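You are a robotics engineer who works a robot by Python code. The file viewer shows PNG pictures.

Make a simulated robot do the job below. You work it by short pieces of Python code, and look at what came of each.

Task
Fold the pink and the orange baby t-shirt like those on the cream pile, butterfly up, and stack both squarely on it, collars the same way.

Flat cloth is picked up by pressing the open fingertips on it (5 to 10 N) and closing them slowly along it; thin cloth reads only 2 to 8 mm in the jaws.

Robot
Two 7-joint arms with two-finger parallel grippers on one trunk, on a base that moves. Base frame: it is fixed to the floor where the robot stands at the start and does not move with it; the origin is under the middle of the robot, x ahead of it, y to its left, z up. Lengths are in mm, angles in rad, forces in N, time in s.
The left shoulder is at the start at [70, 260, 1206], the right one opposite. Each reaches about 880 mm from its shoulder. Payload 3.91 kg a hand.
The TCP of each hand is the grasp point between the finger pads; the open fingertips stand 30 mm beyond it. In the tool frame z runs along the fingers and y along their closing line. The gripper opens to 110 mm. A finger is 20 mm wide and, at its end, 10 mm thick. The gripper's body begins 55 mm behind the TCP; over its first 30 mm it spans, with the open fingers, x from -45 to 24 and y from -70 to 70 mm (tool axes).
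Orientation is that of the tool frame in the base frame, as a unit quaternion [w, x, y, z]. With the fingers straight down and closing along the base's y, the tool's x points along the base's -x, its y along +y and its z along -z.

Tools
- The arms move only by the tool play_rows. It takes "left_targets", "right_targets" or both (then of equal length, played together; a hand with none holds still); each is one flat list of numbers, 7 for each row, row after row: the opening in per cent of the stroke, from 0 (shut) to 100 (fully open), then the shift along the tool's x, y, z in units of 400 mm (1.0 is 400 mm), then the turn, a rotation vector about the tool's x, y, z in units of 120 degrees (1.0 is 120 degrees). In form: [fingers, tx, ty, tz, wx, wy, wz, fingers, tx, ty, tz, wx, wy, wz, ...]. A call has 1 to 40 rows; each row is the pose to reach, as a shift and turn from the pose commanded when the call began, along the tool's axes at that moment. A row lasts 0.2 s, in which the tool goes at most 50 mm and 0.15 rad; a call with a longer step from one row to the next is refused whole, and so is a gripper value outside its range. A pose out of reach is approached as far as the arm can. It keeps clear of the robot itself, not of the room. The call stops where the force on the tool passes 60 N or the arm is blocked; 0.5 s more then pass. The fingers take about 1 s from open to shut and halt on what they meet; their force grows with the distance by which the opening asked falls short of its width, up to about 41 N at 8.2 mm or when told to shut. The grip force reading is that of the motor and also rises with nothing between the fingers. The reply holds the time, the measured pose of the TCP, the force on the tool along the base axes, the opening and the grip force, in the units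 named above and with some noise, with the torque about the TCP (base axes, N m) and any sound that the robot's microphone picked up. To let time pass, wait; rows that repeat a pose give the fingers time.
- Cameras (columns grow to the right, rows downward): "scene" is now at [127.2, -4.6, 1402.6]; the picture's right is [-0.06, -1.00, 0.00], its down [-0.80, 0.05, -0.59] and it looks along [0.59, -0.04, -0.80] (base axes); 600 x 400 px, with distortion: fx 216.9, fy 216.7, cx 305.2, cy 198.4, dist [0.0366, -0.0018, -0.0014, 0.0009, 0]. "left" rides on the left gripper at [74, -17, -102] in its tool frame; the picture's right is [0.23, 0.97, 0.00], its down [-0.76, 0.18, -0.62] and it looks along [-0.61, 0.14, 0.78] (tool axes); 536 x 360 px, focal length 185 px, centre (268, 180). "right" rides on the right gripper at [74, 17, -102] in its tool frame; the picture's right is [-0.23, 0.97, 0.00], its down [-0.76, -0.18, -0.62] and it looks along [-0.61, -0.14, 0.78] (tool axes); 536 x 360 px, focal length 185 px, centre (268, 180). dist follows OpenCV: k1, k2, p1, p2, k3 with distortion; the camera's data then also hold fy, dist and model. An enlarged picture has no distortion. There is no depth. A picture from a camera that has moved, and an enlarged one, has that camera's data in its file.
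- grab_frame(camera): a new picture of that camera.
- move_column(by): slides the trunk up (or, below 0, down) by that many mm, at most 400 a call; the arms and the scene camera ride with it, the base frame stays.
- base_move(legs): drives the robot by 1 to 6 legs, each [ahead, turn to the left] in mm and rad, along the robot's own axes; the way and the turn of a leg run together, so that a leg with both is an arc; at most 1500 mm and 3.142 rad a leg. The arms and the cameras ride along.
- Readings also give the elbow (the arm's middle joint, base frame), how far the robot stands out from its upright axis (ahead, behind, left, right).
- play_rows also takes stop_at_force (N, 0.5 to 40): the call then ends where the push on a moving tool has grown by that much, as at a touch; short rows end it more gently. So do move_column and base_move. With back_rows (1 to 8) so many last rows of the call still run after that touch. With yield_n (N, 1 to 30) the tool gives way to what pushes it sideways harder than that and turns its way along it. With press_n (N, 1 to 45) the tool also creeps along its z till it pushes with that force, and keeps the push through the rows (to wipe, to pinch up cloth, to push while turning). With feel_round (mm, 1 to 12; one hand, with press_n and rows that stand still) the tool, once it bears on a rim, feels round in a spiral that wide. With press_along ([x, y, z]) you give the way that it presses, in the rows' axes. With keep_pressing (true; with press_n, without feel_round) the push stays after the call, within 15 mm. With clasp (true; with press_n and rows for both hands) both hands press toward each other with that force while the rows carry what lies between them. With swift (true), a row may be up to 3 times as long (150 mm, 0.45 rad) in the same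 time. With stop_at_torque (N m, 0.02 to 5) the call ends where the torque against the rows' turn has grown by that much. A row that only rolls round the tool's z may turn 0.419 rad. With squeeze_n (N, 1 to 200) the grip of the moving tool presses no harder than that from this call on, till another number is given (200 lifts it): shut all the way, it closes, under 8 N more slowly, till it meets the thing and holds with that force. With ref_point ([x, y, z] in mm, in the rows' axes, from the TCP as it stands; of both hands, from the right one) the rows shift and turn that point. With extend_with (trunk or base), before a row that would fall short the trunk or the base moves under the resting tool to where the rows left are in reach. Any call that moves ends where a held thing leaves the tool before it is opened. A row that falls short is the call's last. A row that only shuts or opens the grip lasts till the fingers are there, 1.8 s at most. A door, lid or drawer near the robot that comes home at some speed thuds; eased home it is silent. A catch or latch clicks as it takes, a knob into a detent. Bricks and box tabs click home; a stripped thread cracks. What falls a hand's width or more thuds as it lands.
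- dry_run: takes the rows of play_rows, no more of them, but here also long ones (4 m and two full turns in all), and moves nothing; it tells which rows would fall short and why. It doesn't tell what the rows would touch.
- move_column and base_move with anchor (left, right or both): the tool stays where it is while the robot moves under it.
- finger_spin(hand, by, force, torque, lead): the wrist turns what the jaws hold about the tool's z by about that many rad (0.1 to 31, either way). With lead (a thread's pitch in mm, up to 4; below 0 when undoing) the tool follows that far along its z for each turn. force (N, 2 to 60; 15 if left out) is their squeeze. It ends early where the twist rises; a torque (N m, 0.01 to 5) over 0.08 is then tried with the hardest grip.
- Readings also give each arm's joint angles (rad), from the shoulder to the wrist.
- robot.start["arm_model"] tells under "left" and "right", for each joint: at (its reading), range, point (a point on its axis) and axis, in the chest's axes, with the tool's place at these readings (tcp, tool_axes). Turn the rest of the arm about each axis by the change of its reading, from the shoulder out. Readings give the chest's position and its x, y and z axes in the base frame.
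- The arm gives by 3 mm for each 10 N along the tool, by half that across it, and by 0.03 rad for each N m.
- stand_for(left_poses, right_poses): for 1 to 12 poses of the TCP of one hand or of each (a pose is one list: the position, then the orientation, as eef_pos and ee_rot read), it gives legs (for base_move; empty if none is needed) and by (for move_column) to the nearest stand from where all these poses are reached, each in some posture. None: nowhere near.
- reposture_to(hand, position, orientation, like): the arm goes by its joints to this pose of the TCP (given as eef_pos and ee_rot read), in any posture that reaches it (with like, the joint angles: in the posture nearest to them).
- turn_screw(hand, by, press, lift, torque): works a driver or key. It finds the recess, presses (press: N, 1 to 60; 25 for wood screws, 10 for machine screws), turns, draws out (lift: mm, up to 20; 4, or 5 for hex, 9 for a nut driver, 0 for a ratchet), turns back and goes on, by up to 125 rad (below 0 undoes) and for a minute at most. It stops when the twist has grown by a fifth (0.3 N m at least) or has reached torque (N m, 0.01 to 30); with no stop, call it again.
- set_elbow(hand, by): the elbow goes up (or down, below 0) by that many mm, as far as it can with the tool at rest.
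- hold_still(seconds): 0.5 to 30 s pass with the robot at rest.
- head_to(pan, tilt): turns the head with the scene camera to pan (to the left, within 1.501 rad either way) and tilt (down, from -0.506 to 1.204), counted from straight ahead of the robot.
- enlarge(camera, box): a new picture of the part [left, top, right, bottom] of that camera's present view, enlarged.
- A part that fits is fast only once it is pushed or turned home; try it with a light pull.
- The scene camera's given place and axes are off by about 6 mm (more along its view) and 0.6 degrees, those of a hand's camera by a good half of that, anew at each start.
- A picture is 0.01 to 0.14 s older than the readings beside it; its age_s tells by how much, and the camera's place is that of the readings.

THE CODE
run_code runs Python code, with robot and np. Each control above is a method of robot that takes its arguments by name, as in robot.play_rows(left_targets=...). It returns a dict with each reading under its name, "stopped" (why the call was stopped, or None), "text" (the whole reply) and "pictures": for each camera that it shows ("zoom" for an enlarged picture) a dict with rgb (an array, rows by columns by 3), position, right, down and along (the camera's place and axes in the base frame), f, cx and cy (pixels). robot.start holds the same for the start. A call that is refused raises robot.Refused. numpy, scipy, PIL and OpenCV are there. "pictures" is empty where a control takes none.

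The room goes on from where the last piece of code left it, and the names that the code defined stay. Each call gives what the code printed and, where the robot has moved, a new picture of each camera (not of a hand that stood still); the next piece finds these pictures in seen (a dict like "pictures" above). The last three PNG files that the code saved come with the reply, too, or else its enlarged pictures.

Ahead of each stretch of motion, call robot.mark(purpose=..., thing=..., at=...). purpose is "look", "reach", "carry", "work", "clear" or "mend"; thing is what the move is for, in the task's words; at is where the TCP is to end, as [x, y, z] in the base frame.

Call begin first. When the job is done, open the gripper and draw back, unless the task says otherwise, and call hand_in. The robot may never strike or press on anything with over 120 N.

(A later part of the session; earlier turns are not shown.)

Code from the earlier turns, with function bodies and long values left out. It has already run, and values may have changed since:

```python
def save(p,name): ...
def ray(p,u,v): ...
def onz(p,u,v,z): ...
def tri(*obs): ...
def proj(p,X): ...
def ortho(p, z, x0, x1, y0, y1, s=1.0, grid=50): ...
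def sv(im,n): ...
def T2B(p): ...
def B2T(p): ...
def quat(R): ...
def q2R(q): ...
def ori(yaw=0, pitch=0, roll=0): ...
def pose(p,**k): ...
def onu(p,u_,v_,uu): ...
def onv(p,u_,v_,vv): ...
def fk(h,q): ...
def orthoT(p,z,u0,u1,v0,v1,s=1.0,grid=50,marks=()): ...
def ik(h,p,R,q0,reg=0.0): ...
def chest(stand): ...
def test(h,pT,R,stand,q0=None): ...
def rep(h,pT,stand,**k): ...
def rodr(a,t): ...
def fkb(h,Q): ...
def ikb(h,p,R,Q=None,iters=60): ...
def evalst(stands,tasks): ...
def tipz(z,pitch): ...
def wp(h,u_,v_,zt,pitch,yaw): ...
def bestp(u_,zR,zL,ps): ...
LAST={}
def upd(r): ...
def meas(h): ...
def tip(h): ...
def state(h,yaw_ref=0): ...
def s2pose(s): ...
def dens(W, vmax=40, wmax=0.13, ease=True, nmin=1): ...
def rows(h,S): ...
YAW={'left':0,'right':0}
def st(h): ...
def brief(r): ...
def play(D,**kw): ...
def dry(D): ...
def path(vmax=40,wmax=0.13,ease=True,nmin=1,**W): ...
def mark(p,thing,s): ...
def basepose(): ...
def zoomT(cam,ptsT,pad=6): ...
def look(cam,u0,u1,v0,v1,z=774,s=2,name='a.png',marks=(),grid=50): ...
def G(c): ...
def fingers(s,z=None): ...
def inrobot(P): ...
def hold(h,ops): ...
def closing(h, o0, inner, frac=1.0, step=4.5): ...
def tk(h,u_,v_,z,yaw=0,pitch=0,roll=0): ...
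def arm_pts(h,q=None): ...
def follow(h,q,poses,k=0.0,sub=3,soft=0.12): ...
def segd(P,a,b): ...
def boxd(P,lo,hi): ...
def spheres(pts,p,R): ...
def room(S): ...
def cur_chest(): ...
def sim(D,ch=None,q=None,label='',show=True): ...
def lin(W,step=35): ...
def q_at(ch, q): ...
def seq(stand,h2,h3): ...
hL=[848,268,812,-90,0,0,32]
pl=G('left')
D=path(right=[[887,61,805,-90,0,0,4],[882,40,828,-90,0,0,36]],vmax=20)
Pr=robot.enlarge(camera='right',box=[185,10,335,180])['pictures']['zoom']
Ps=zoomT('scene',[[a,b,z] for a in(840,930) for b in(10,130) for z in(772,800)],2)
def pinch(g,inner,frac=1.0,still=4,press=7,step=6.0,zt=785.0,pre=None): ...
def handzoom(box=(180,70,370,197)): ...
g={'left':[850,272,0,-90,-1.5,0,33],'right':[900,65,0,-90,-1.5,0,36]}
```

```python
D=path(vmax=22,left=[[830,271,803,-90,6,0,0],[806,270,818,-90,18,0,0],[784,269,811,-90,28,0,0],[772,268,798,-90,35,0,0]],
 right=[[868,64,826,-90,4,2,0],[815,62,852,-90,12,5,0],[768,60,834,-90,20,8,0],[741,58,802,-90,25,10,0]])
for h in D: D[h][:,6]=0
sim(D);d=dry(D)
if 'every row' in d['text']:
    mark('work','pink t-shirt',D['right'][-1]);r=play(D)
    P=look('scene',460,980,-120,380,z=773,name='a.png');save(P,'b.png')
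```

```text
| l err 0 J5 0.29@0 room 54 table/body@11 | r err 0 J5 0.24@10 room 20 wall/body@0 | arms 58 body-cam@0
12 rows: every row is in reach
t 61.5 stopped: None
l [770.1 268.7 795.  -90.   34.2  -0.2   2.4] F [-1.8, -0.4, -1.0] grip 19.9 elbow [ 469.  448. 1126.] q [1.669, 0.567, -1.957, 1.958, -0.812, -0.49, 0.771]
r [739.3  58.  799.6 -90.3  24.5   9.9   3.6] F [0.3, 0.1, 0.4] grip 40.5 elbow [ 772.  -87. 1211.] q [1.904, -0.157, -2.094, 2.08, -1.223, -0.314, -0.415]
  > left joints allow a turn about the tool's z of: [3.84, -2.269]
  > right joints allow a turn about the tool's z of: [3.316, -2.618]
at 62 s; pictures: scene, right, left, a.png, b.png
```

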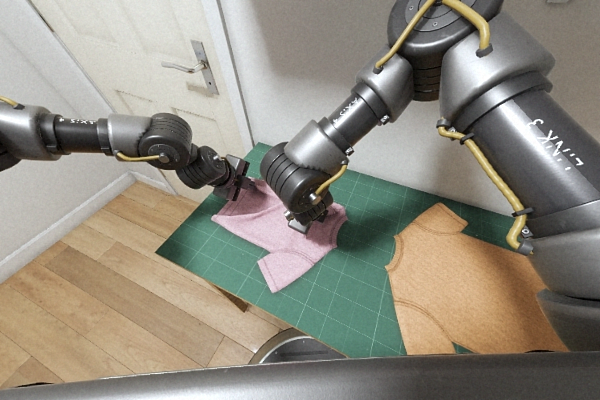

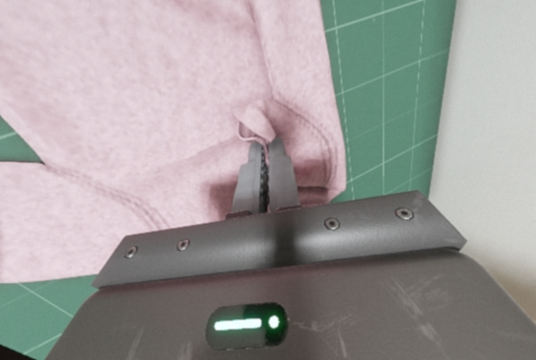

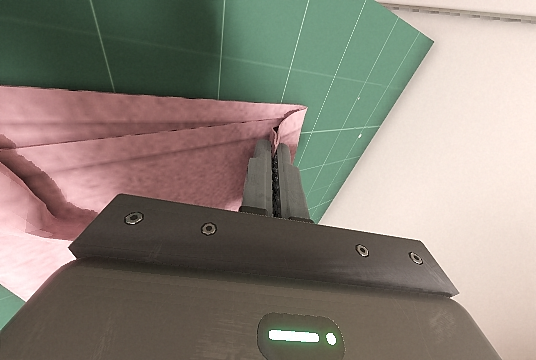

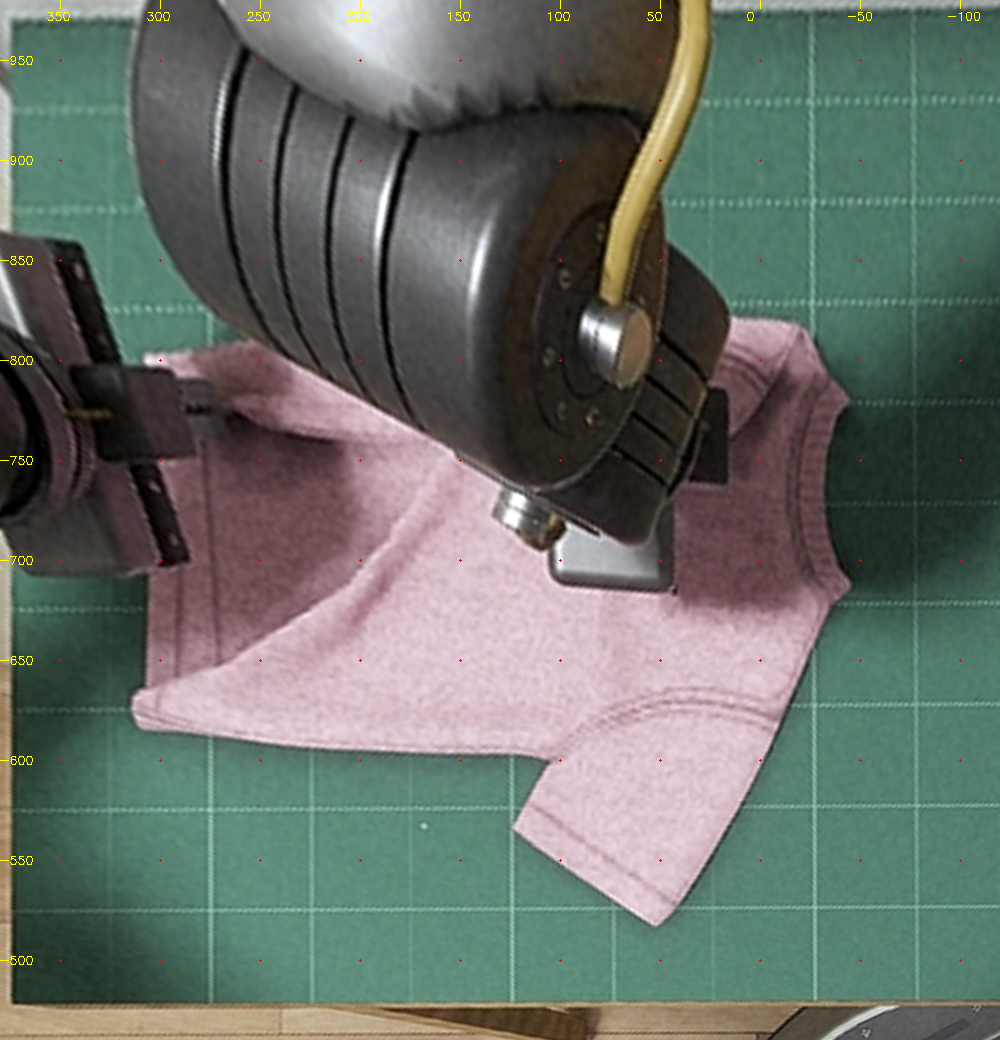

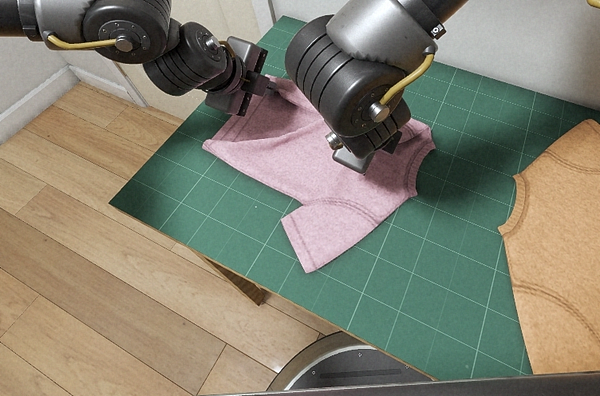

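```python
pl=G('left');pr=G('right')
sv(np.hstack([orthoT(pl,788,680,860,190,330,4,grid=20),orthoT(pr,788,680,860,-30,200,4,grid=20)]),'a.png')
handzoom()
```

```text
at 62 s; pictures: a.png, h.png
```

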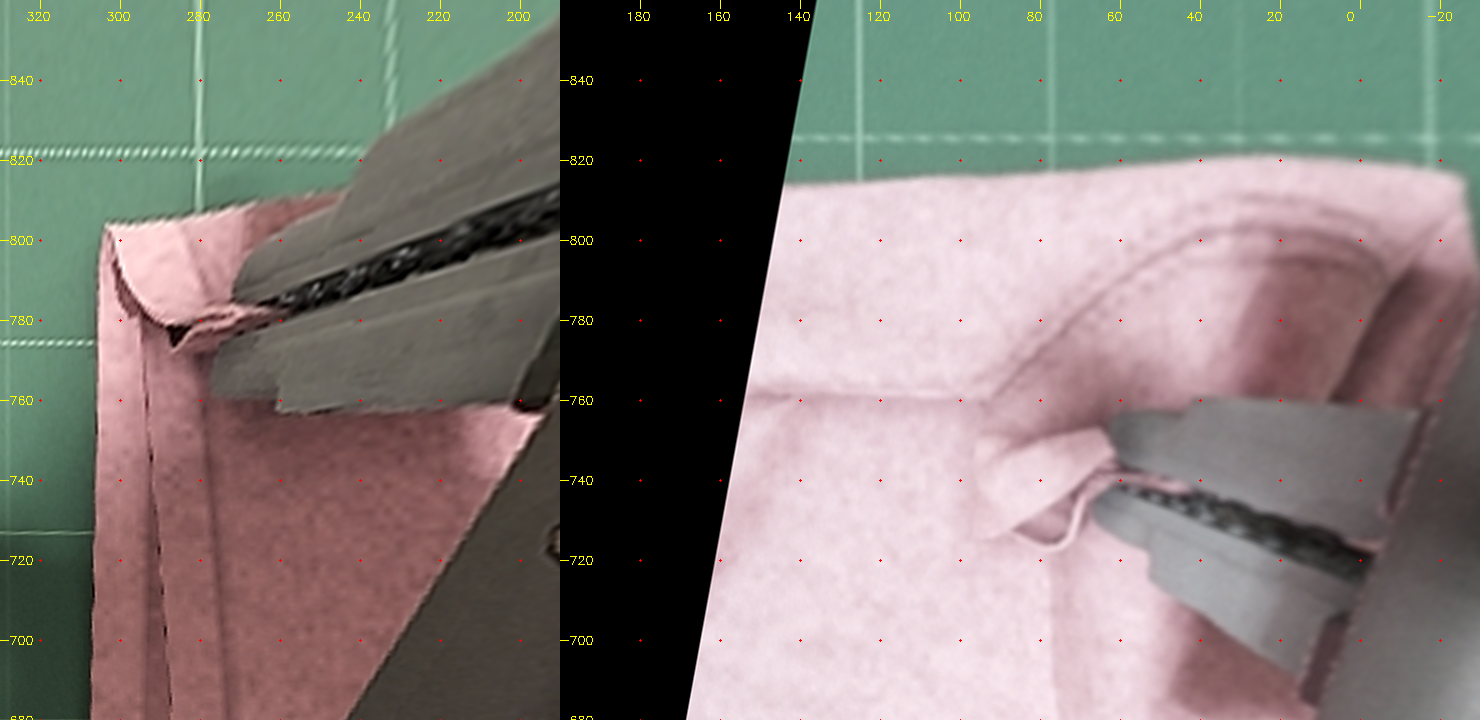

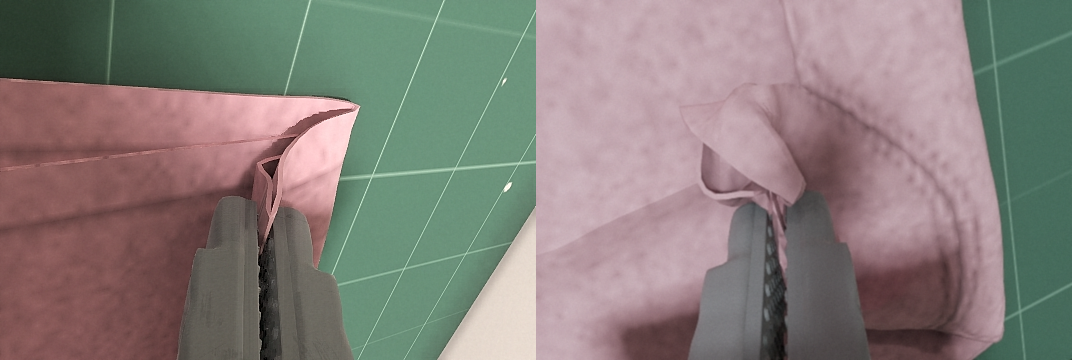

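```python
pre={'left':[[770,268,795,-90,35,0,0],[770,268,795,-90,35,0,0],[766,268,797,-90,35,0,10],[758,268,803,-90,34,0,22],[748,268,815,-90,32,0,30]],
'right':[[734,58,798,-90,25,10,0],[729,57,796,-90,25,10,0],[725,57,798,-90,25,10,10],[717,57,805,-90,24,10,22],[707,57,818,-90,22,10,32]]}
hL=[630,283,818,-90,0,0,33];hR=[556,72,818,-122,0,0,36]
D=dens({'left':[pre['left'][-1],[700,275,845,-90,18,0,33],hL],'right':[pre['right'][-1],[640,62,848,-104,8,6,36],hR]},vmax=40)
D={h:np.vstack([pre[h],D[h]]) for h in D}
sim(D);d=dry(D)
if 'every row' in d['text']:
    mark('clear','pink t-shirt',D['right'][4]);r=play(D)
    P=look('scene',460,980,-120,380,z=773,name='a.png')
    pl=G('left');pr=G('right')
    sv(np.hstack([orthoT(pl,783,570,750,200,340,4,marks=fingers(hL)),orthoT(pr,783,490,670,0,160,4,marks=fingers(hR))]),'b.png')
```

```text
| l err 0 J5 0.29@11 room 51 table/body@1 | r err 0 J2 0.11@11 room 63 shelf/elbow@7 | arms 73 body-cam@11
12 rows: every row is in reach
t 64.4 stopped: None
l [630.3 283.1 817.2 -89.8   0.5  -0.2  32.6] F [0.0, 0.3, 0.2] grip 0.0 elbow [ 467.  437. 1192.] q [1.868, 0.543, -2.002, 2.035, -1.208, 0.101, 0.979]
r [ 556.4   70.6  817.  -121.7    0.5    0.1   35.6] F [0.4, 0.0, 0.4] grip 0.0 elbow [ 736.  -49. 1205.] q [1.878, -0.284, -1.812, 2.042, -1.154, 0.113, 0.208]
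  > left joints allow a turn about the tool's z of: [4.014, -1.92]
  > right joints allow a turn about the tool's z of: [2.793, -3.142]
at 64 s; pictures: scene, right, left, a.png, b.png
```

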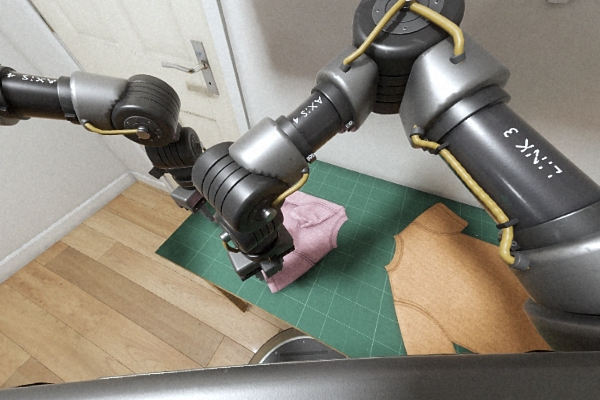

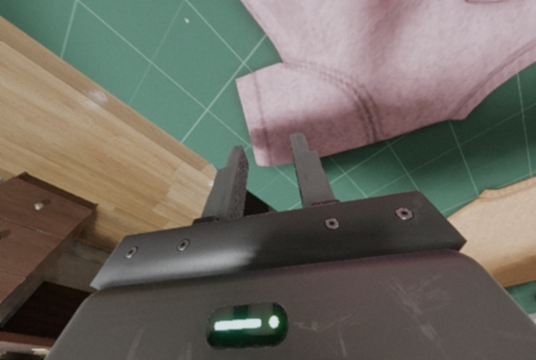

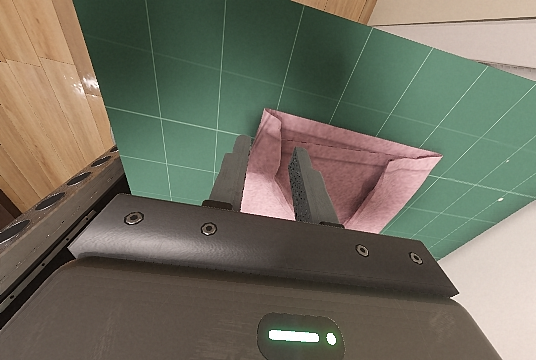

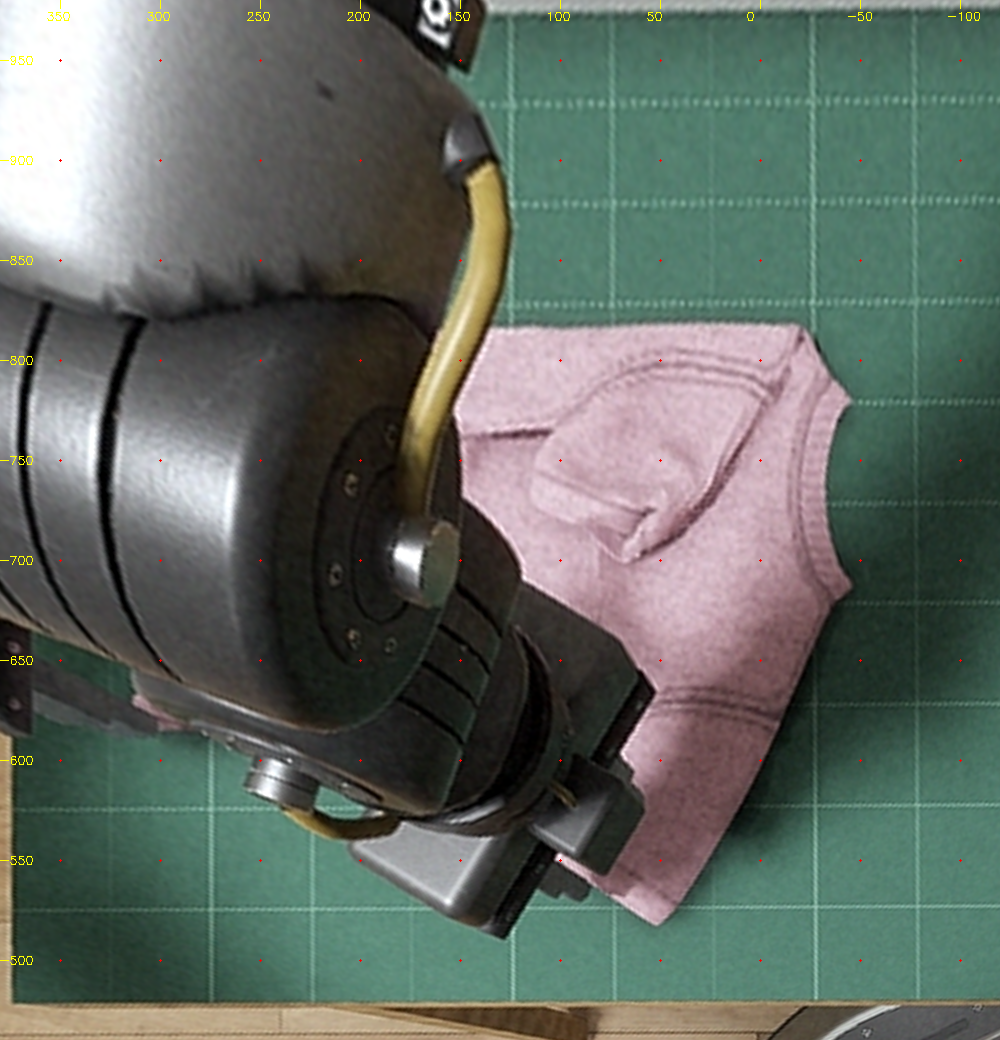

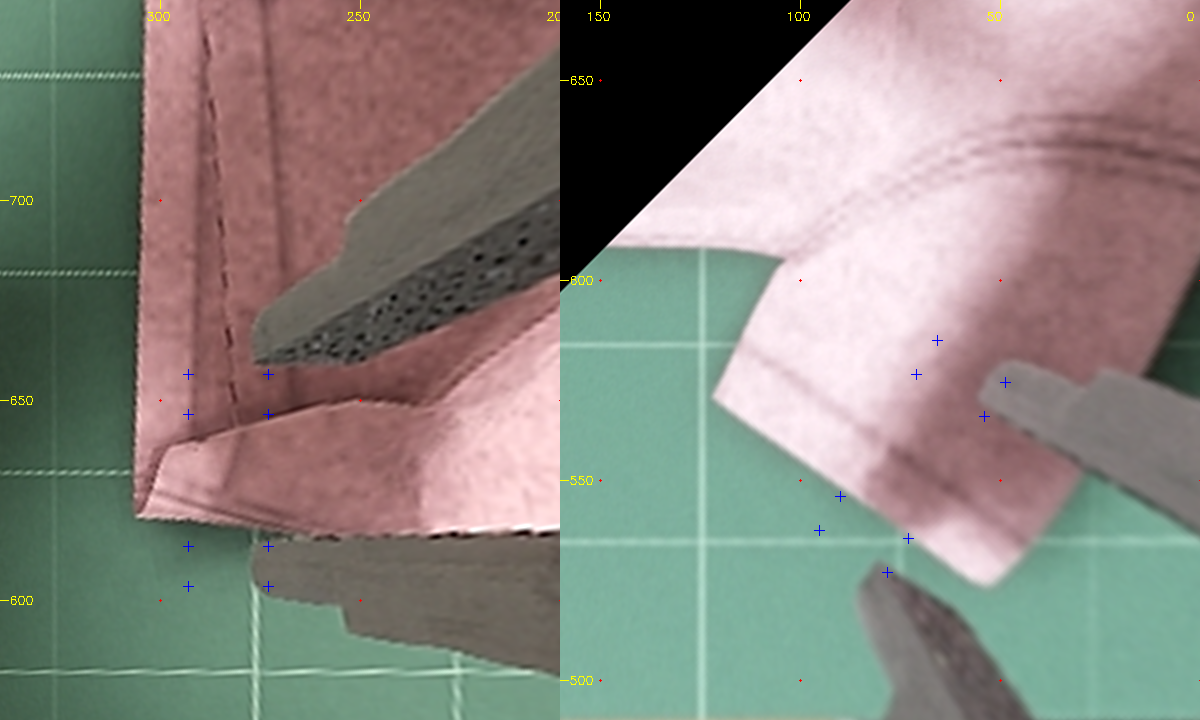

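```python
g={'left':[628,284,0,-90,1.5,0,28],'right':[553.3,73,0,-124.5,1.2,-0.85,33]}
mark('reach','pink t-shirt',[553,73,782])
r=pinch(g,{'left':[1,0,0],'right':[0.82,-0.57,0]},pre={'left':[[628,284,808,-90,1,0,28]],'right':[[553.5,73,808,-124,1,-0.5,33]]})
handzoom()
```

```text
| l err 0 J5 0.28@0 room 83 table/body@2 | r err 0 J2 0.07@2 room 83 table/body@2 | arms 73 body-cam@1
t 65.7 stopped: None
l [627.6 284.1 784.8 -90.3   1.3   0.2  28.6] F [-0.2, 0.1, 0.3] grip 0.0 elbow [ 471.  440. 1172.] q [1.81, 0.541, -2.042, 2.035, -1.162, 0.01, 0.967]
r [ 553.    73.6  784.7 -124.6    0.7   -0.8   32.8] F [0.4, 0.0, 0.2] grip 0.1 elbow [ 730.  -36. 1179.] q [1.81, -0.326, -1.876, 1.99, -1.15, 0.066, 0.237]
  > left joints allow a turn about the tool's z of: [4.014, -2.094]
  > right joints allow a turn about the tool's z of: [2.793, -2.793]
t 68.1 stopped: None
l [638.8 283.3 782.2 -90.1   1.3  -0.1   3.2] F [-2.3, -0.4, 5.2] grip 41.2 elbow [ 478.  435. 1168.] q [1.796, 0.522, -2.037, 1.984, -1.159, 0.024, 0.941]
r [ 563.4   65.5  782.1 -124.6    0.8   -0.8    3.2] F [-2.1, 0.4, 5.3] grip 41.0 elbow [ 740.  -44. 1177.] q [1.803, -0.293, -1.89, 2.012, -1.147, 0.049, 0.223]
  > left joints allow a turn about the tool's z of: [4.014, -2.094]
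  > right joints allow a turn about the tool's z of: [2.793, -3.142]
at 68 s; pictures: scene, right, left, h.png
```

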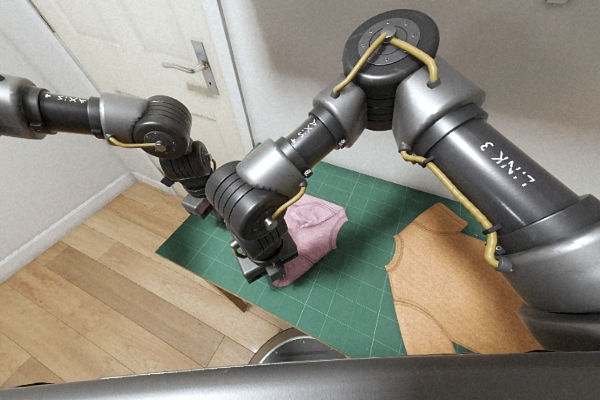

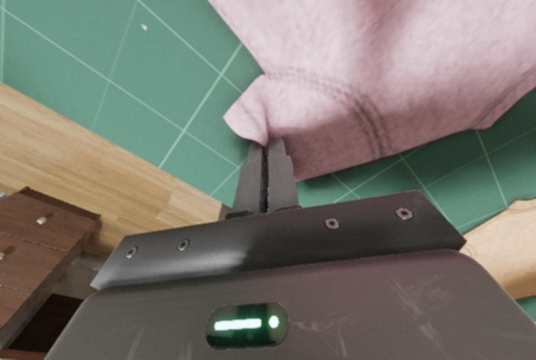

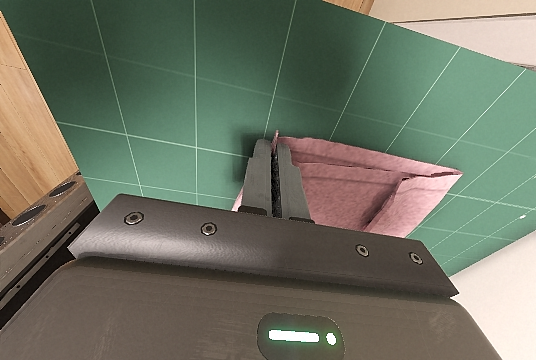

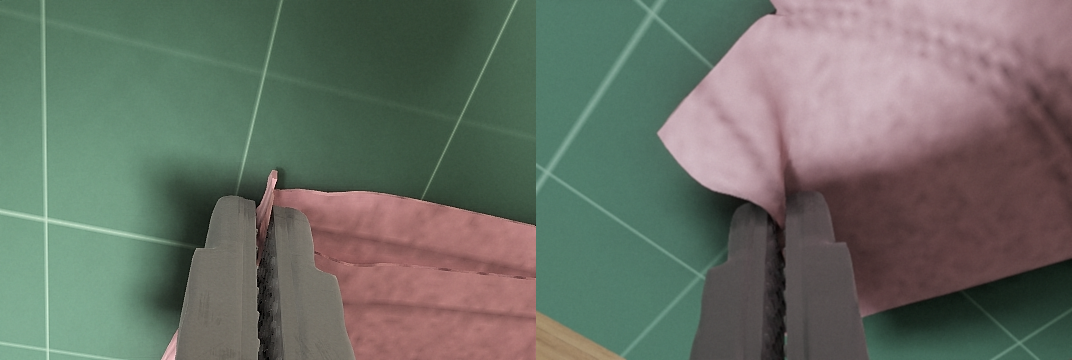

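```python
D=path(vmax=28,left=[[644,283,800,-90,0,0,0],[665,283,813,-90,-4,0,0],[686,283,809,-90,-8,0,0],[699,283,797,-90,-12,0,0]],
 right=[[592,65,846,-112,0,0,0],[666,64,876,-92,0,2,0],[738,64,850,-72,0,4,0],[773,64,804,-60,0,5,0]])
for h in D: D[h][:,6]=0
sim(D);d=dry(D)
if 'every row' in d['text']:
    mark('work','pink t-shirt',D['right'][-1]);r=play(D)
    P=look('scene',560,900,-120,380,z=773,name='a.png')
    pl=G('left');pr=G('right')
    sv(np.hstack([orthoT(pl,786,630,840,190,330,4,grid=20),orthoT(pr,786,630,840,-40,200,4,grid=20)]),'b.png')
```

```text
| l err 0 J5 0.27@10 room 83 table/body@0 | r err 0 J2 0.12@0 room 46 bracket/elbow@8 | arms 62 j6-cam@4
12 rows: every row is in reach
t 71.0 stopped: None
l [700.4 282.9 794.6 -90.  -11.9   0.1   3.2] F [0.7, 0.6, 0.5] grip 41.3 elbow [ 553.  358. 1183.] q [1.827, 0.23, -2.157, 1.496, -1.225, 0.428, 0.728]
r [775.   63.1 802.  -60.    0.3   4.7   3.2] F [0.0, 0.1, 0.5] grip 41.0 elbow [ 827. -167. 1204.] q [1.873, 0.099, -2.073, 1.78, -0.984, 0.152, -1.515]
  > left joints allow a turn about the tool's z of: [3.84, -2.269]
  > right joints allow a turn about the tool's z of: [4.538, -1.571]
at 71 s; pictures: scene, right, left, a.png, b.png
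```

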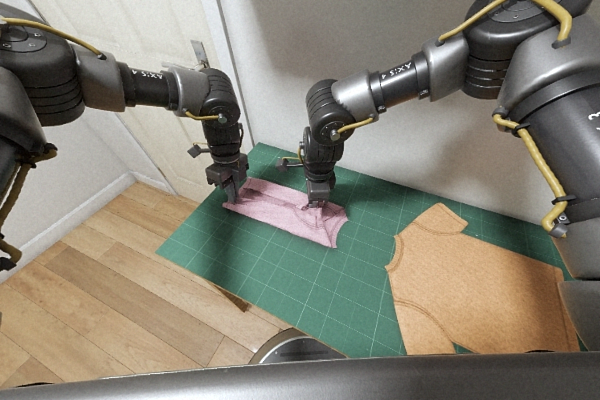

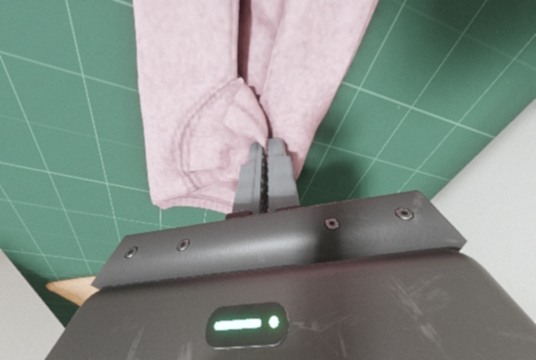

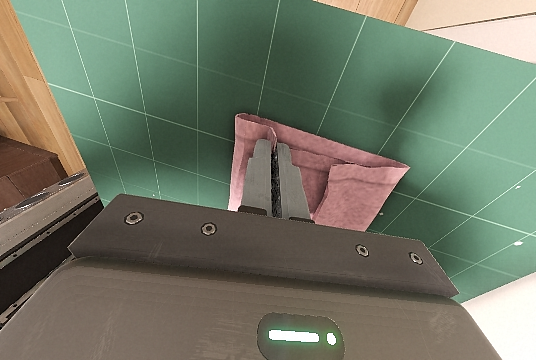

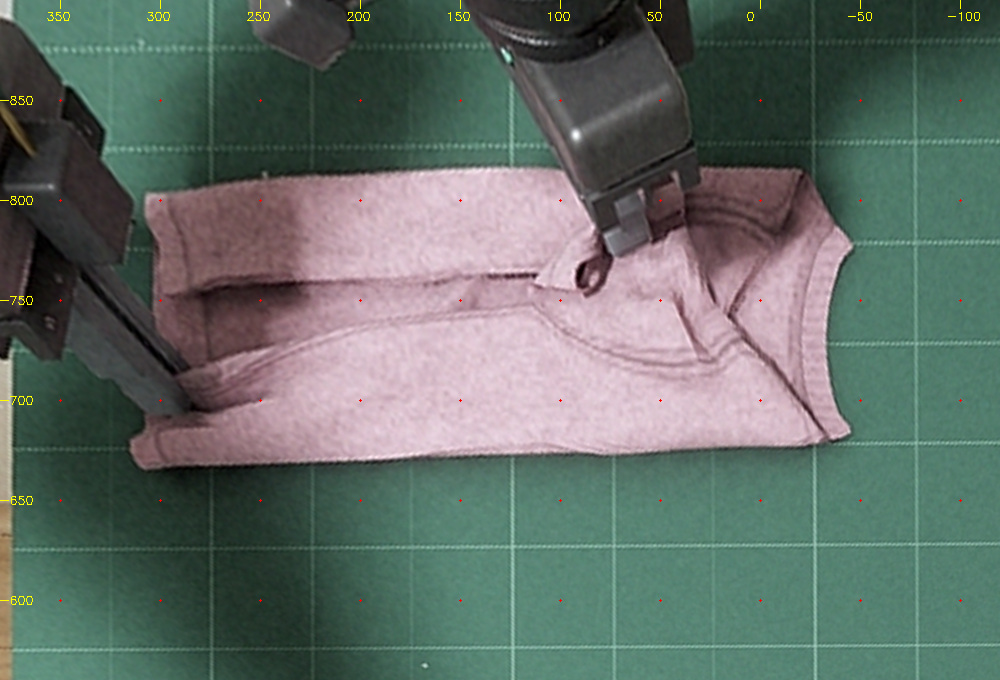

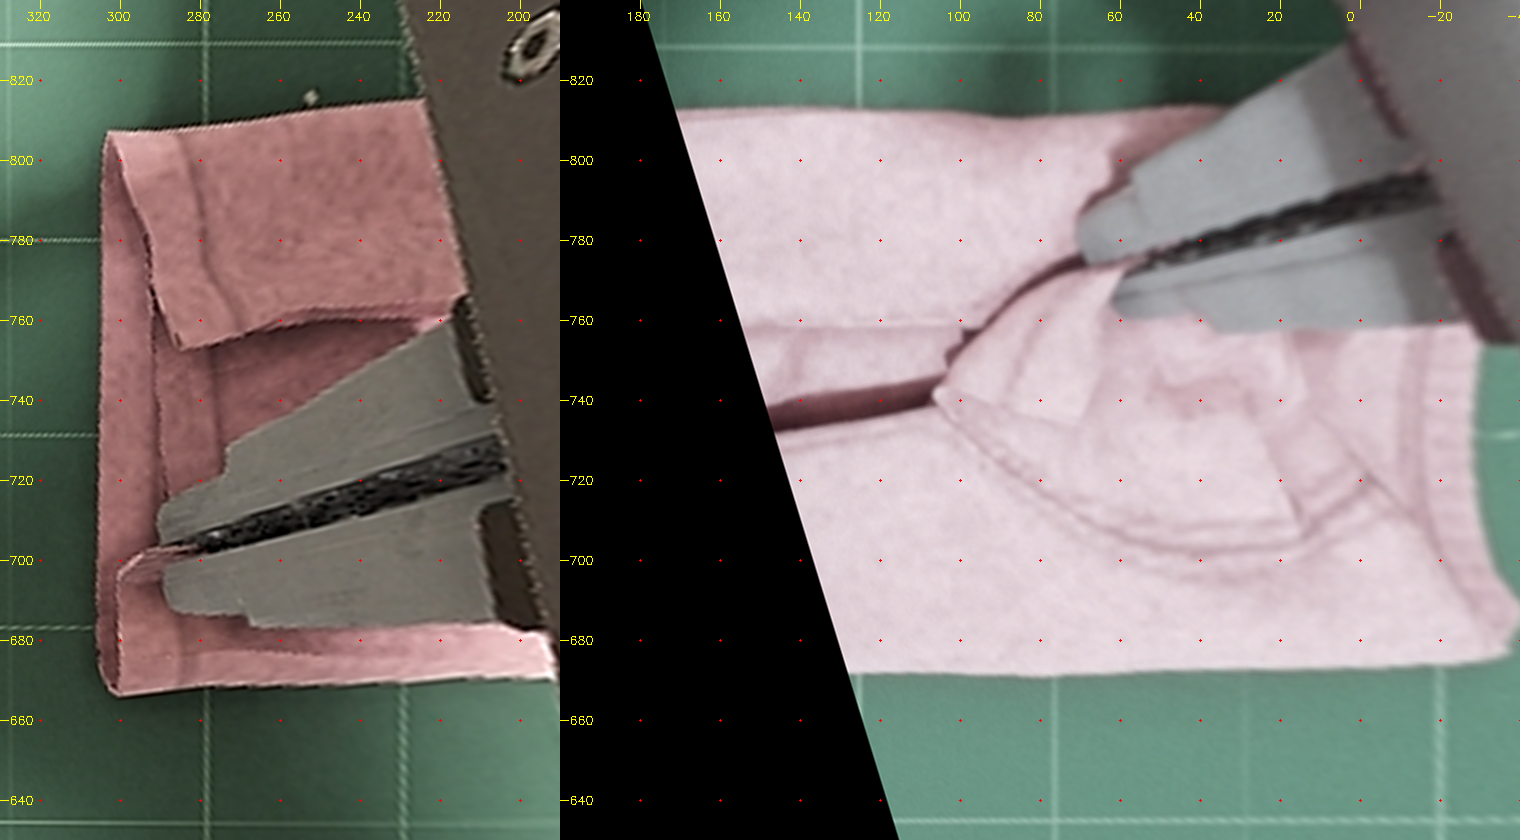

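```python
pre={'left':[[702,283,796,-90,-12,0,10],[709,283,799,-90,-12,0,22],[722,283,806,-90,-10,0,30],[732,283,822,-86,-6,0,33],[737,275,842,-80,0,0,33]],
'right':[[776,64,802,-60,0,5,10],[783,67,802,-60,0,5,22],[796,73,806,-60,0,5,30],[806,78,822,-63,0,4,33],[810,82,842,-69,0,2,33]]}
D={h:np.array(pre[h],float) for h in pre}
sim(D);mark('clear','pink t-shirt',D['right'][-1]);r=play(D)
P=look('scene',560,900,-120,380,z=773,name='a.png');save(P,'b.png')
def wrap_to(s,ref): s=s.copy();s[3]+=360*np.round((ref-s[3])/360);return s
bp=basepose()
for h2,h3 in ((42,42),(42,32),(42,26),(38,38),(38,28)):
  for pl_,pr_ in ((12,-4),):
    print(h2,h3,pl_,pr_)
    ch=chest((bp[0]+3,bp[1]+2,h2,1106));q={h:LAST[h+'_joint angles'] for h in('left','right')};s=q_at(ch,q)
    L=[s['left'],[688,292,815,-5,pl_,0,0],[688,292,783,-5,pl_,0,0],[688,276,783,-5,pl_,0,0],[688,245,865,-8,pl_,0,0],[690,140,902,-15,pl_,0,0]];R=[s['right'],[785,292,815,-180,pr_,0,0],[785,292,783,-180,pr_,0,0],[785,276,783,-180,pr_,0,0],[785,245,865,-180,pr_,0,0],[788,140,902,-180,pr_,0,0]]
    q=sim(lin({'left':L,'right':R}),ch,q,'half1')
    ch=chest((bp[0]+3,bp[1]+2,h3,1106))
    L=[L[-1],L[-1],[693,35,868,-15,pl_,0,0],[695,-5,805,-15,pl_,0,0]];R=[R[-1],R[-1],[790,35,868,-180,pr_,0,0],[792,-5,805,-180,pr_,0,0]]
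    for h,X in(('left',L),('right',R)):
        q[h]=follow(h,q[h],[(ch[1].T@(p-ch[0]),ch[1].T@R_) for p,R_ in map(s2pose,[X[0]]*4)],0.1)[-1][0]
    q=sim(lin({'left':L,'right':R}),ch,q,'half2')
```

```text
| l err 0 J5 0.25@0 room 85 table/body@0 | r err 0 J5 0.40@4 room 59 bracket/elbow@0 | arms 60 flange-cam@4
t 73.3 stopped: None
l [735.7 275.5 842.  -80.2   0.    0.2  33.2] F [0.0, 0.4, 0.3] grip 0.0 elbow [ 531.  375. 1208.] q [1.892, 0.304, -2.035, 1.6, -1.201, 0.293, 0.967]
r [808.2  82.8 842.6 -69.   -0.5   2.2  32.8] F [0.1, -0.1, 0.2] grip 0.1 elbow [ 814. -155. 1222.] q [1.923, 0.059, -2.053, 1.581, -1.068, 0.337, -1.494]
  > left joints allow a turn about the tool's z of: [4.189, -2.094]
  > right joints allow a turn about the tool's z of: [4.538, -1.745]
42 42 12 -4
half1 | l err 0 J5 0.28@0 room 81 table/body@14 | r err 0 J2 0.12@13 room 56 wall/elbow@21 | arms 14 j5-j5@13
half2 | l err 10 J2 0.01@7 room 104 table/body@7 | r err 0 J5 0.27@0 room -5 bracket/elbow@6 | arms 28 body-body@7
42 32 12 -4
half1 | l err 0 J5 0.28@0 room 81 table/body@14 | r err 0 J2 0.12@13 room 56 wall/elbow@21 | arms 14 j5-j5@13
half2 | l err 0 J7 0.11@7 room 101 table/body@7 | r err 0 J5 0.28@0 room 12 bracket/elbow@4 | arms 30 body-body@7
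42 26 12 -4
half1 | l err 0 J5 0.28@0 room 81 table/body@14 | r err 0 J2 0.12@13 room 56 wall/elbow@21 | arms 14 j5-j5@13
half2 | l err 0 J7 0.01@6 room 101 table/body@7 | r err 0 J2 0.24@0 room 28 bracket/elbow@4 | arms 24 j5-j5@0
38 38 12 -4
half1 | l err 0 J5 0.28@0 room 81 table/body@14 | r err 32 J2 0.01@11 room 46 wall/cam@12 | arms 4 j5-j5@11
half2 | l err 0 J2 0.05@7 room 101 table/body@7 | r err 0 J5 0.29@0 room 0 bracket/elbow@5 | arms 30 body-body@6
38 28 12 -4
half1 | l err 0 J5 0.28@0 room 81 table/body@14 | r err 32 J2 0.01@11 room 46 wall/cam@12 | arms 4 j5-j5@11
half2 | l err 0 J7 0.04@7 room 101 table/body@7 | r err 0 J5 0.29@0 room 21 bracket/elbow@4 | arms 27 j5-j5@0
at 73 s; pictures: scene, right, left, a.png, b.png
```

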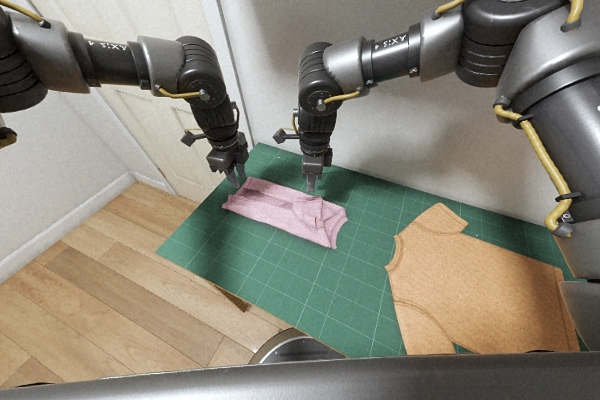

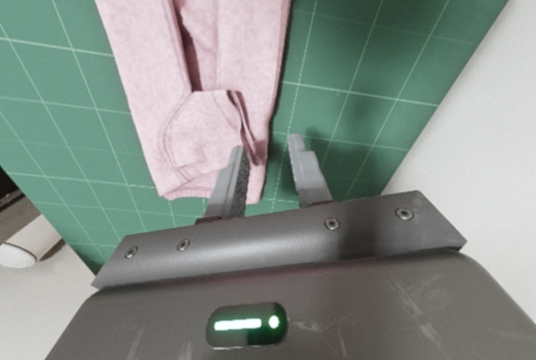

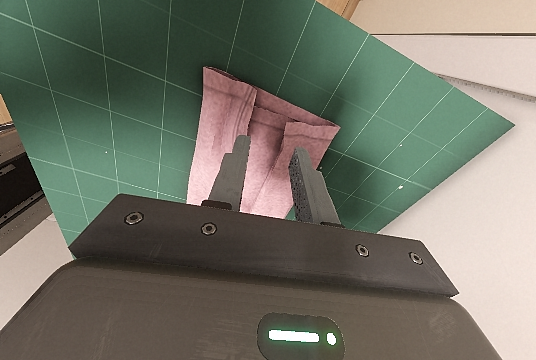

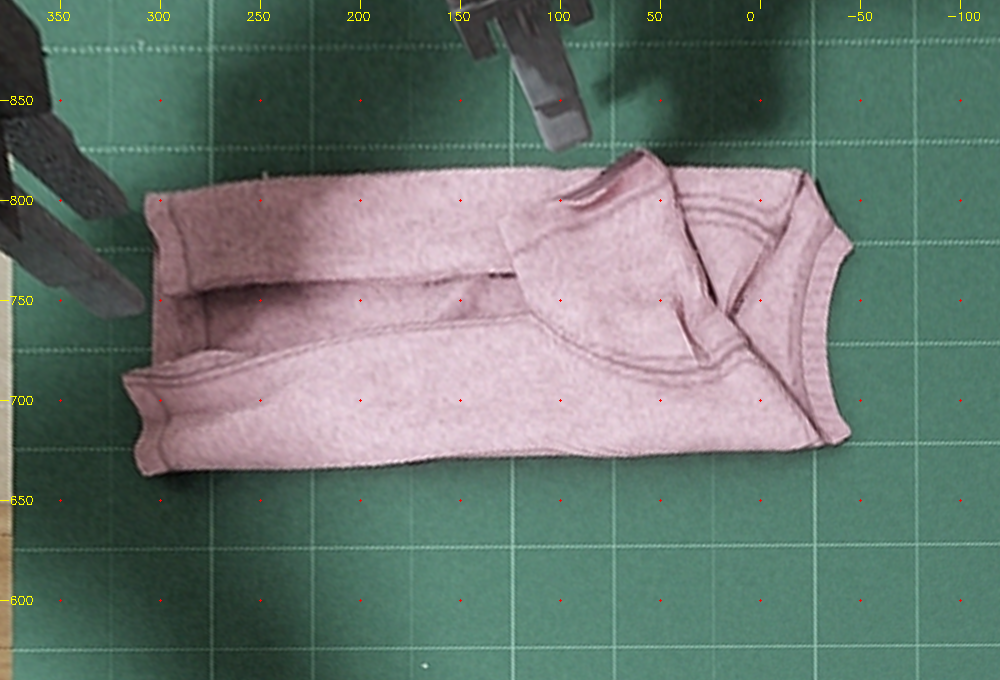

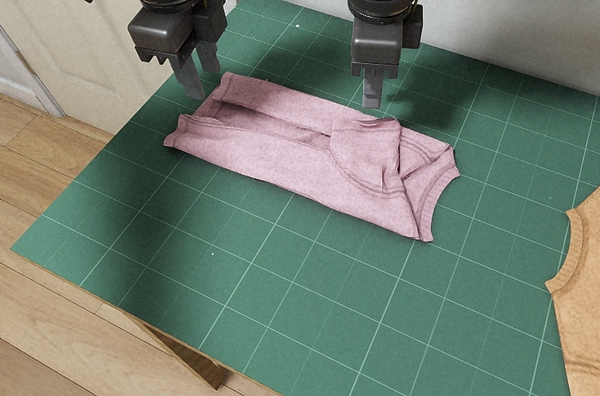

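```python
mark('reach','pink t-shirt hem',[785,292,815])
r=upd(robot.base_move(legs=[[0,0.27]]));YAW['left']=-65;YAW['right']=-54;brief(r);print(basepose())
hL=[688,292,818,-3,13,0,34];hR=[786,290,818,-180,-4,0,34]
D=path(left=[[640,345,845,-30,8,0,34],hL],right=[[785,235,840,-130,-2,0,34],hR],wmax=0.135)
sim(D);d=dry(D)
```

```text
t 74.8 stopped: None
l [614.8 372.4 841.9 -64.9  -0.2   0.1  33.2] F [0.1, 0.3, 0.3] grip 0.1 elbow [ 389.  414. 1208.] q [1.89, 0.304, -2.035, 1.597, -1.201, 0.293, 0.965]
r [735.9 205.5 842.  -53.9  -1.    1.9  32.8] F [0.1, 0.1, 0.5] grip 0.1 elbow [ 804.  -22. 1222.] q [1.922, 0.059, -2.053, 1.578, -1.068, 0.337, -1.496]
[ 310.34 -128.33   42.97]
 | l err 0 J5 0.28@0 room 116 table/body@17 | r err 0 J2 0.18@17 room 74 wall/cam@17 | arms 22 j5-j5@17
18 rows: every row is in reach
at 75 s; pictures: scene, right, left
```

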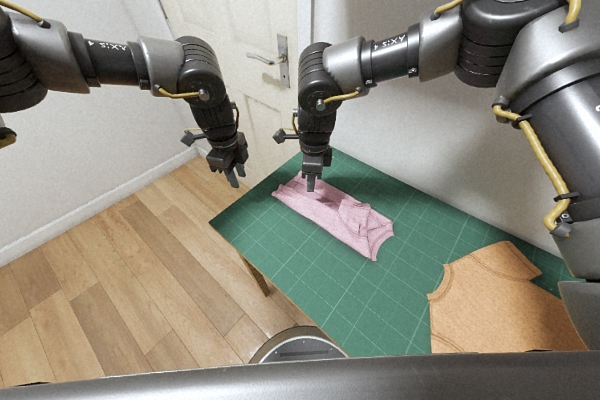

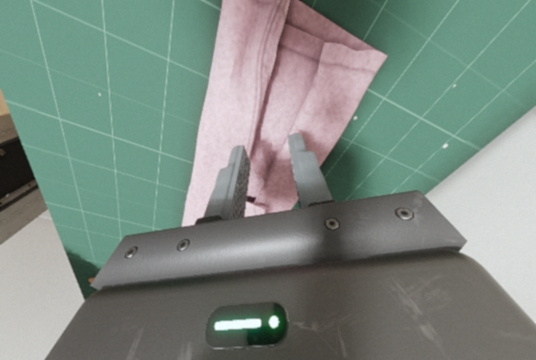

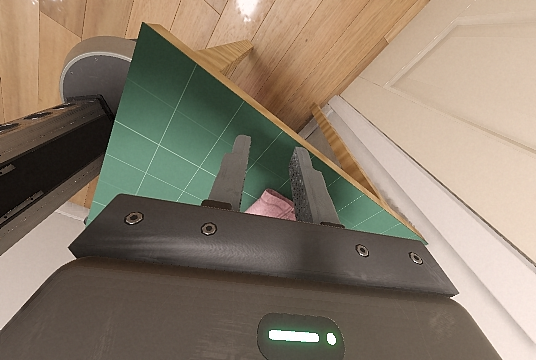

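```python
for pl_,pr_ in ((13,-4),(10,-4),(8,-3),(13,0),(16,0)):
    L=[[640,345,845,-30,8,0,34],[687,292,818,-3,pl_,0,34],[687,292,782,-3,pl_,0,34],[687,277,782,-3,pl_,0,0],[687,245,865,-8,pl_,0,0],[689,140,902,-15,pl_,0,0]]
    R=[[785,235,840,-130,-2,0,34],[787,290,818,-180,pr_,0,34],[787,290,782,-180,pr_,0,34],[787,275,782,-180,pr_,0,0],[787,245,865,-180,pr_,0,0],[789,140,902,-180,pr_,0,0]]
    D=path(left=L,right=R,wmax=0.14,vmax=45);print(pl_,pr_);sim(D);dry(D)
```

```text
13 -4
 | l err 0 J5 0.28@0 room 90 table/body@17 | r err 0 J5 0.14@19 room 54 wall/elbow@22 | arms 23 j5-j5@16
23 rows: every row is in reach
10 -4
 | l err 0 J5 0.28@0 room 91 table/body@17 | r err 0 J5 0.14@19 room 54 wall/elbow@22 | arms 11 j5-j5@16
23 rows: every row is in reach
8 -3
 | l err 0 J5 0.28@0 room 91 table/body@17 | r err 0 J5 0.14@20 room 55 wall/elbow@22 | arms -0 j5-j5@16
23 rows: every row is in reach
13 0
 | l err 0 J5 0.28@0 room 90 table/body@17 | r err 0 J5 0.15@20 room 61 wall/elbow@22 | arms 11 j5-j5@16
23 rows: every row is in reach
16 0
 | l err 0 J5 0.27@0 room 89 table/body@17 | r err 0 J5 0.15@20 room 61 wall/elbow@22 | arms 23 j5-j5@16
23 rows: every row is in reach
at 75 s; pictures: scene
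```

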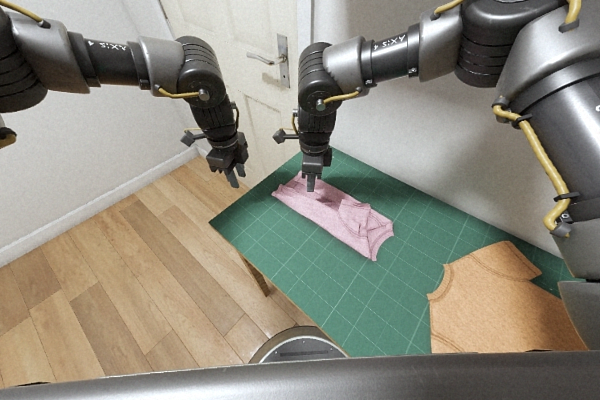

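```python
Dx=path(left=[[640,345,845,-30,8,0,34],[720,292,818,-3,0,0,34]],right=[[785,235,840,-130,-2,0,34],[770,290,818,-180,0,0,34]]);dry(Dx)
hL=[687,293,816,-3,12,0,34];hR=[786,290,816,-180,-5,0,34]
D=path(left=[[640,345,845,-30,8,0,34],hL],right=[[785,235,840,-130,-2,0,34],hR],wmax=0.14)
mark('reach','pink t-shirt hem',hR);r=play(D)
pl=G('left');pr=G('right')
sv(np.hstack([orthoT(pl,784,640,830,230,350,4,grid=20,marks=fingers(hL)),orthoT(pr,784,640,830,230,350,4,grid=20,marks=fingers(hR))]),'b.png')
```

```text
19 rows: left hand would fall short: row 17, 18 (row 17: the arm would meet the other arm; short by 18.0 mm and 0.07 rad; the last pose is in reach with the trunk moved by 200.0 mm; with extend_with the robot looks for a place from which the rows are in reach)
right hand would fall short: row 17, 18 (row 17: the arm would meet the other arm; short by 4.0 mm and 0.052 rad; another posture of the arm reaches the last pose; with extend_with the robot looks for a place from which the rows are in reach)
t 79.7 stopped: None
l [687.4 292.9 815.6  -3.2  12.1  -0.1  33.2] F [-0.6, -0.1, -0.1] grip 0.0 elbow [ 424.  403. 1155.] q [1.724, 0.225, -1.826, 1.646, -1.175, 0.002, 2.194]
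r [ 786.8  290.7  815.4 -179.8   -4.9    0.3   32.8] F [0.3, 0.1, 0.4] grip 0.1 elbow [ 735.   53. 1144.] q [1.723, -0.218, -2.149, 0.707, -1.243, 0.639, 0.155]
  > left joints allow a turn about the tool's z of: [5.411, -0.873]
  > right joints allow a turn about the tool's z of: [2.967, -3.665]
at 80 s; pictures: scene, right, left, b.png
```

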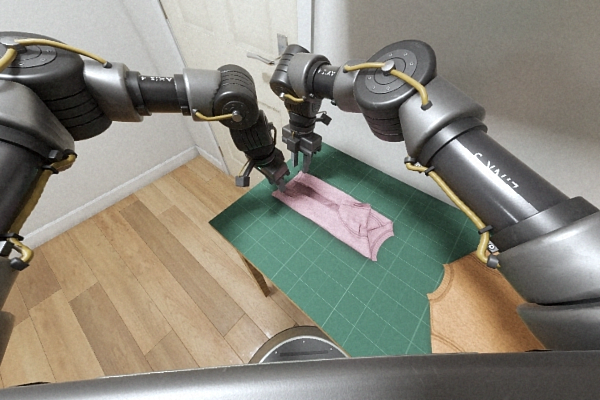

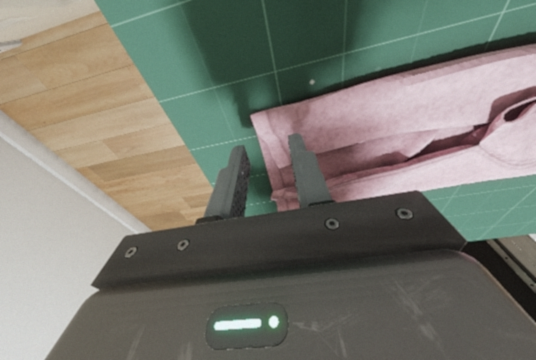

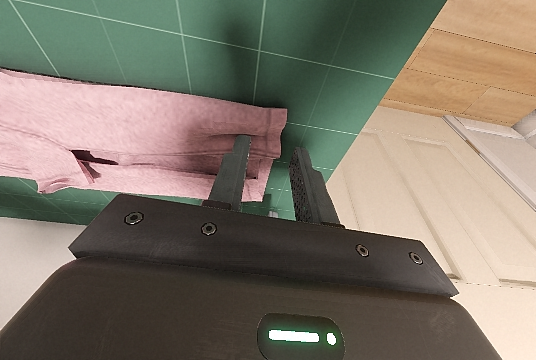

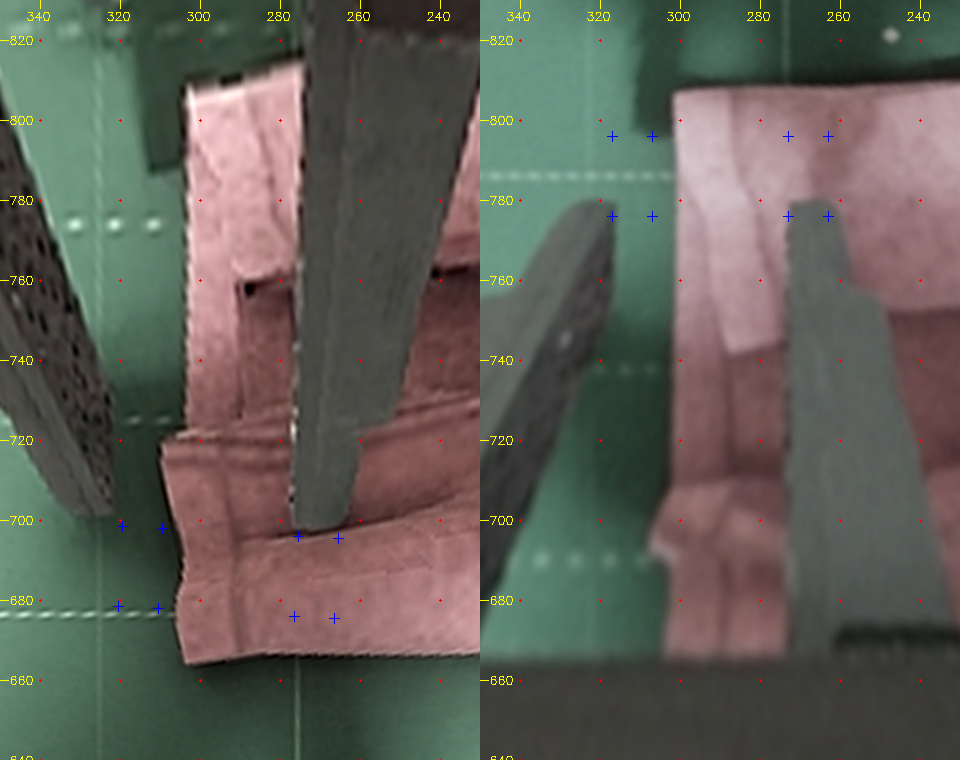

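```python
g={'left':[687,292,0,-2,12,-2.5,37],'right':[786,289.5,0,-180,-5,-2.5,37]}
mark('reach','pink t-shirt hem',[786,289,782])
r=pinch(g,{'left':[0,-1,0],'right':[0,-1,0]},zt=787)
handzoom()
```

```text
| l err 0 J5 0.31@0 room 84 table/body@2 | r err 0 J2 0.09@1 room 72 wall/cam@0 | arms 11 j5-j5@1
t 80.6 stopped: None
l [687.5 292.4 787.6  -1.6  11.9  -2.2  36.2] F [-0.2, -0.3, 0.1] grip 0.0 elbow [ 423.  406. 1132.] q [1.665, 0.232, -1.834, 1.607, -1.136, -0.009, 2.178]
r [ 786.4  288.9  787.9 -179.9   -5.2   -2.7   36.8] F [0.2, 0.1, 0.7] grip 0.0 elbow [ 709.   69. 1118.] q [1.669, -0.311, -2.356, 0.574, -1.18, 0.819, 0.159]
  > left joints allow a turn about the tool's z of: [5.411, -0.873]
  > right joints allow a turn about the tool's z of: [2.967, -3.491]
t 83.1 stopped: None
l [687.8 276.7 784.6  -1.6  12.4  -2.1   2.6] F [-0.4, 2.5, 6.4] grip 30.2 elbow [ 429.  402. 1128.] q [1.653, 0.215, -1.824, 1.635, -1.14, -0.042, 2.218]
r [ 784.2  273.6  784.5 -180.    -4.9   -2.6    3.6] F [0.0, 3.3, 7.3] grip 35.3 elbow [ 739.   53. 1128.] q [1.682, -0.209, -2.18, 0.744, -1.225, 0.625, 0.185]
  > left joints allow a turn about the tool's z of: [5.411, -0.873]
  > right joints allow a turn about the tool's z of: [2.967, -3.491]
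at 83 s; pictures: scene, right, left, h.png
```

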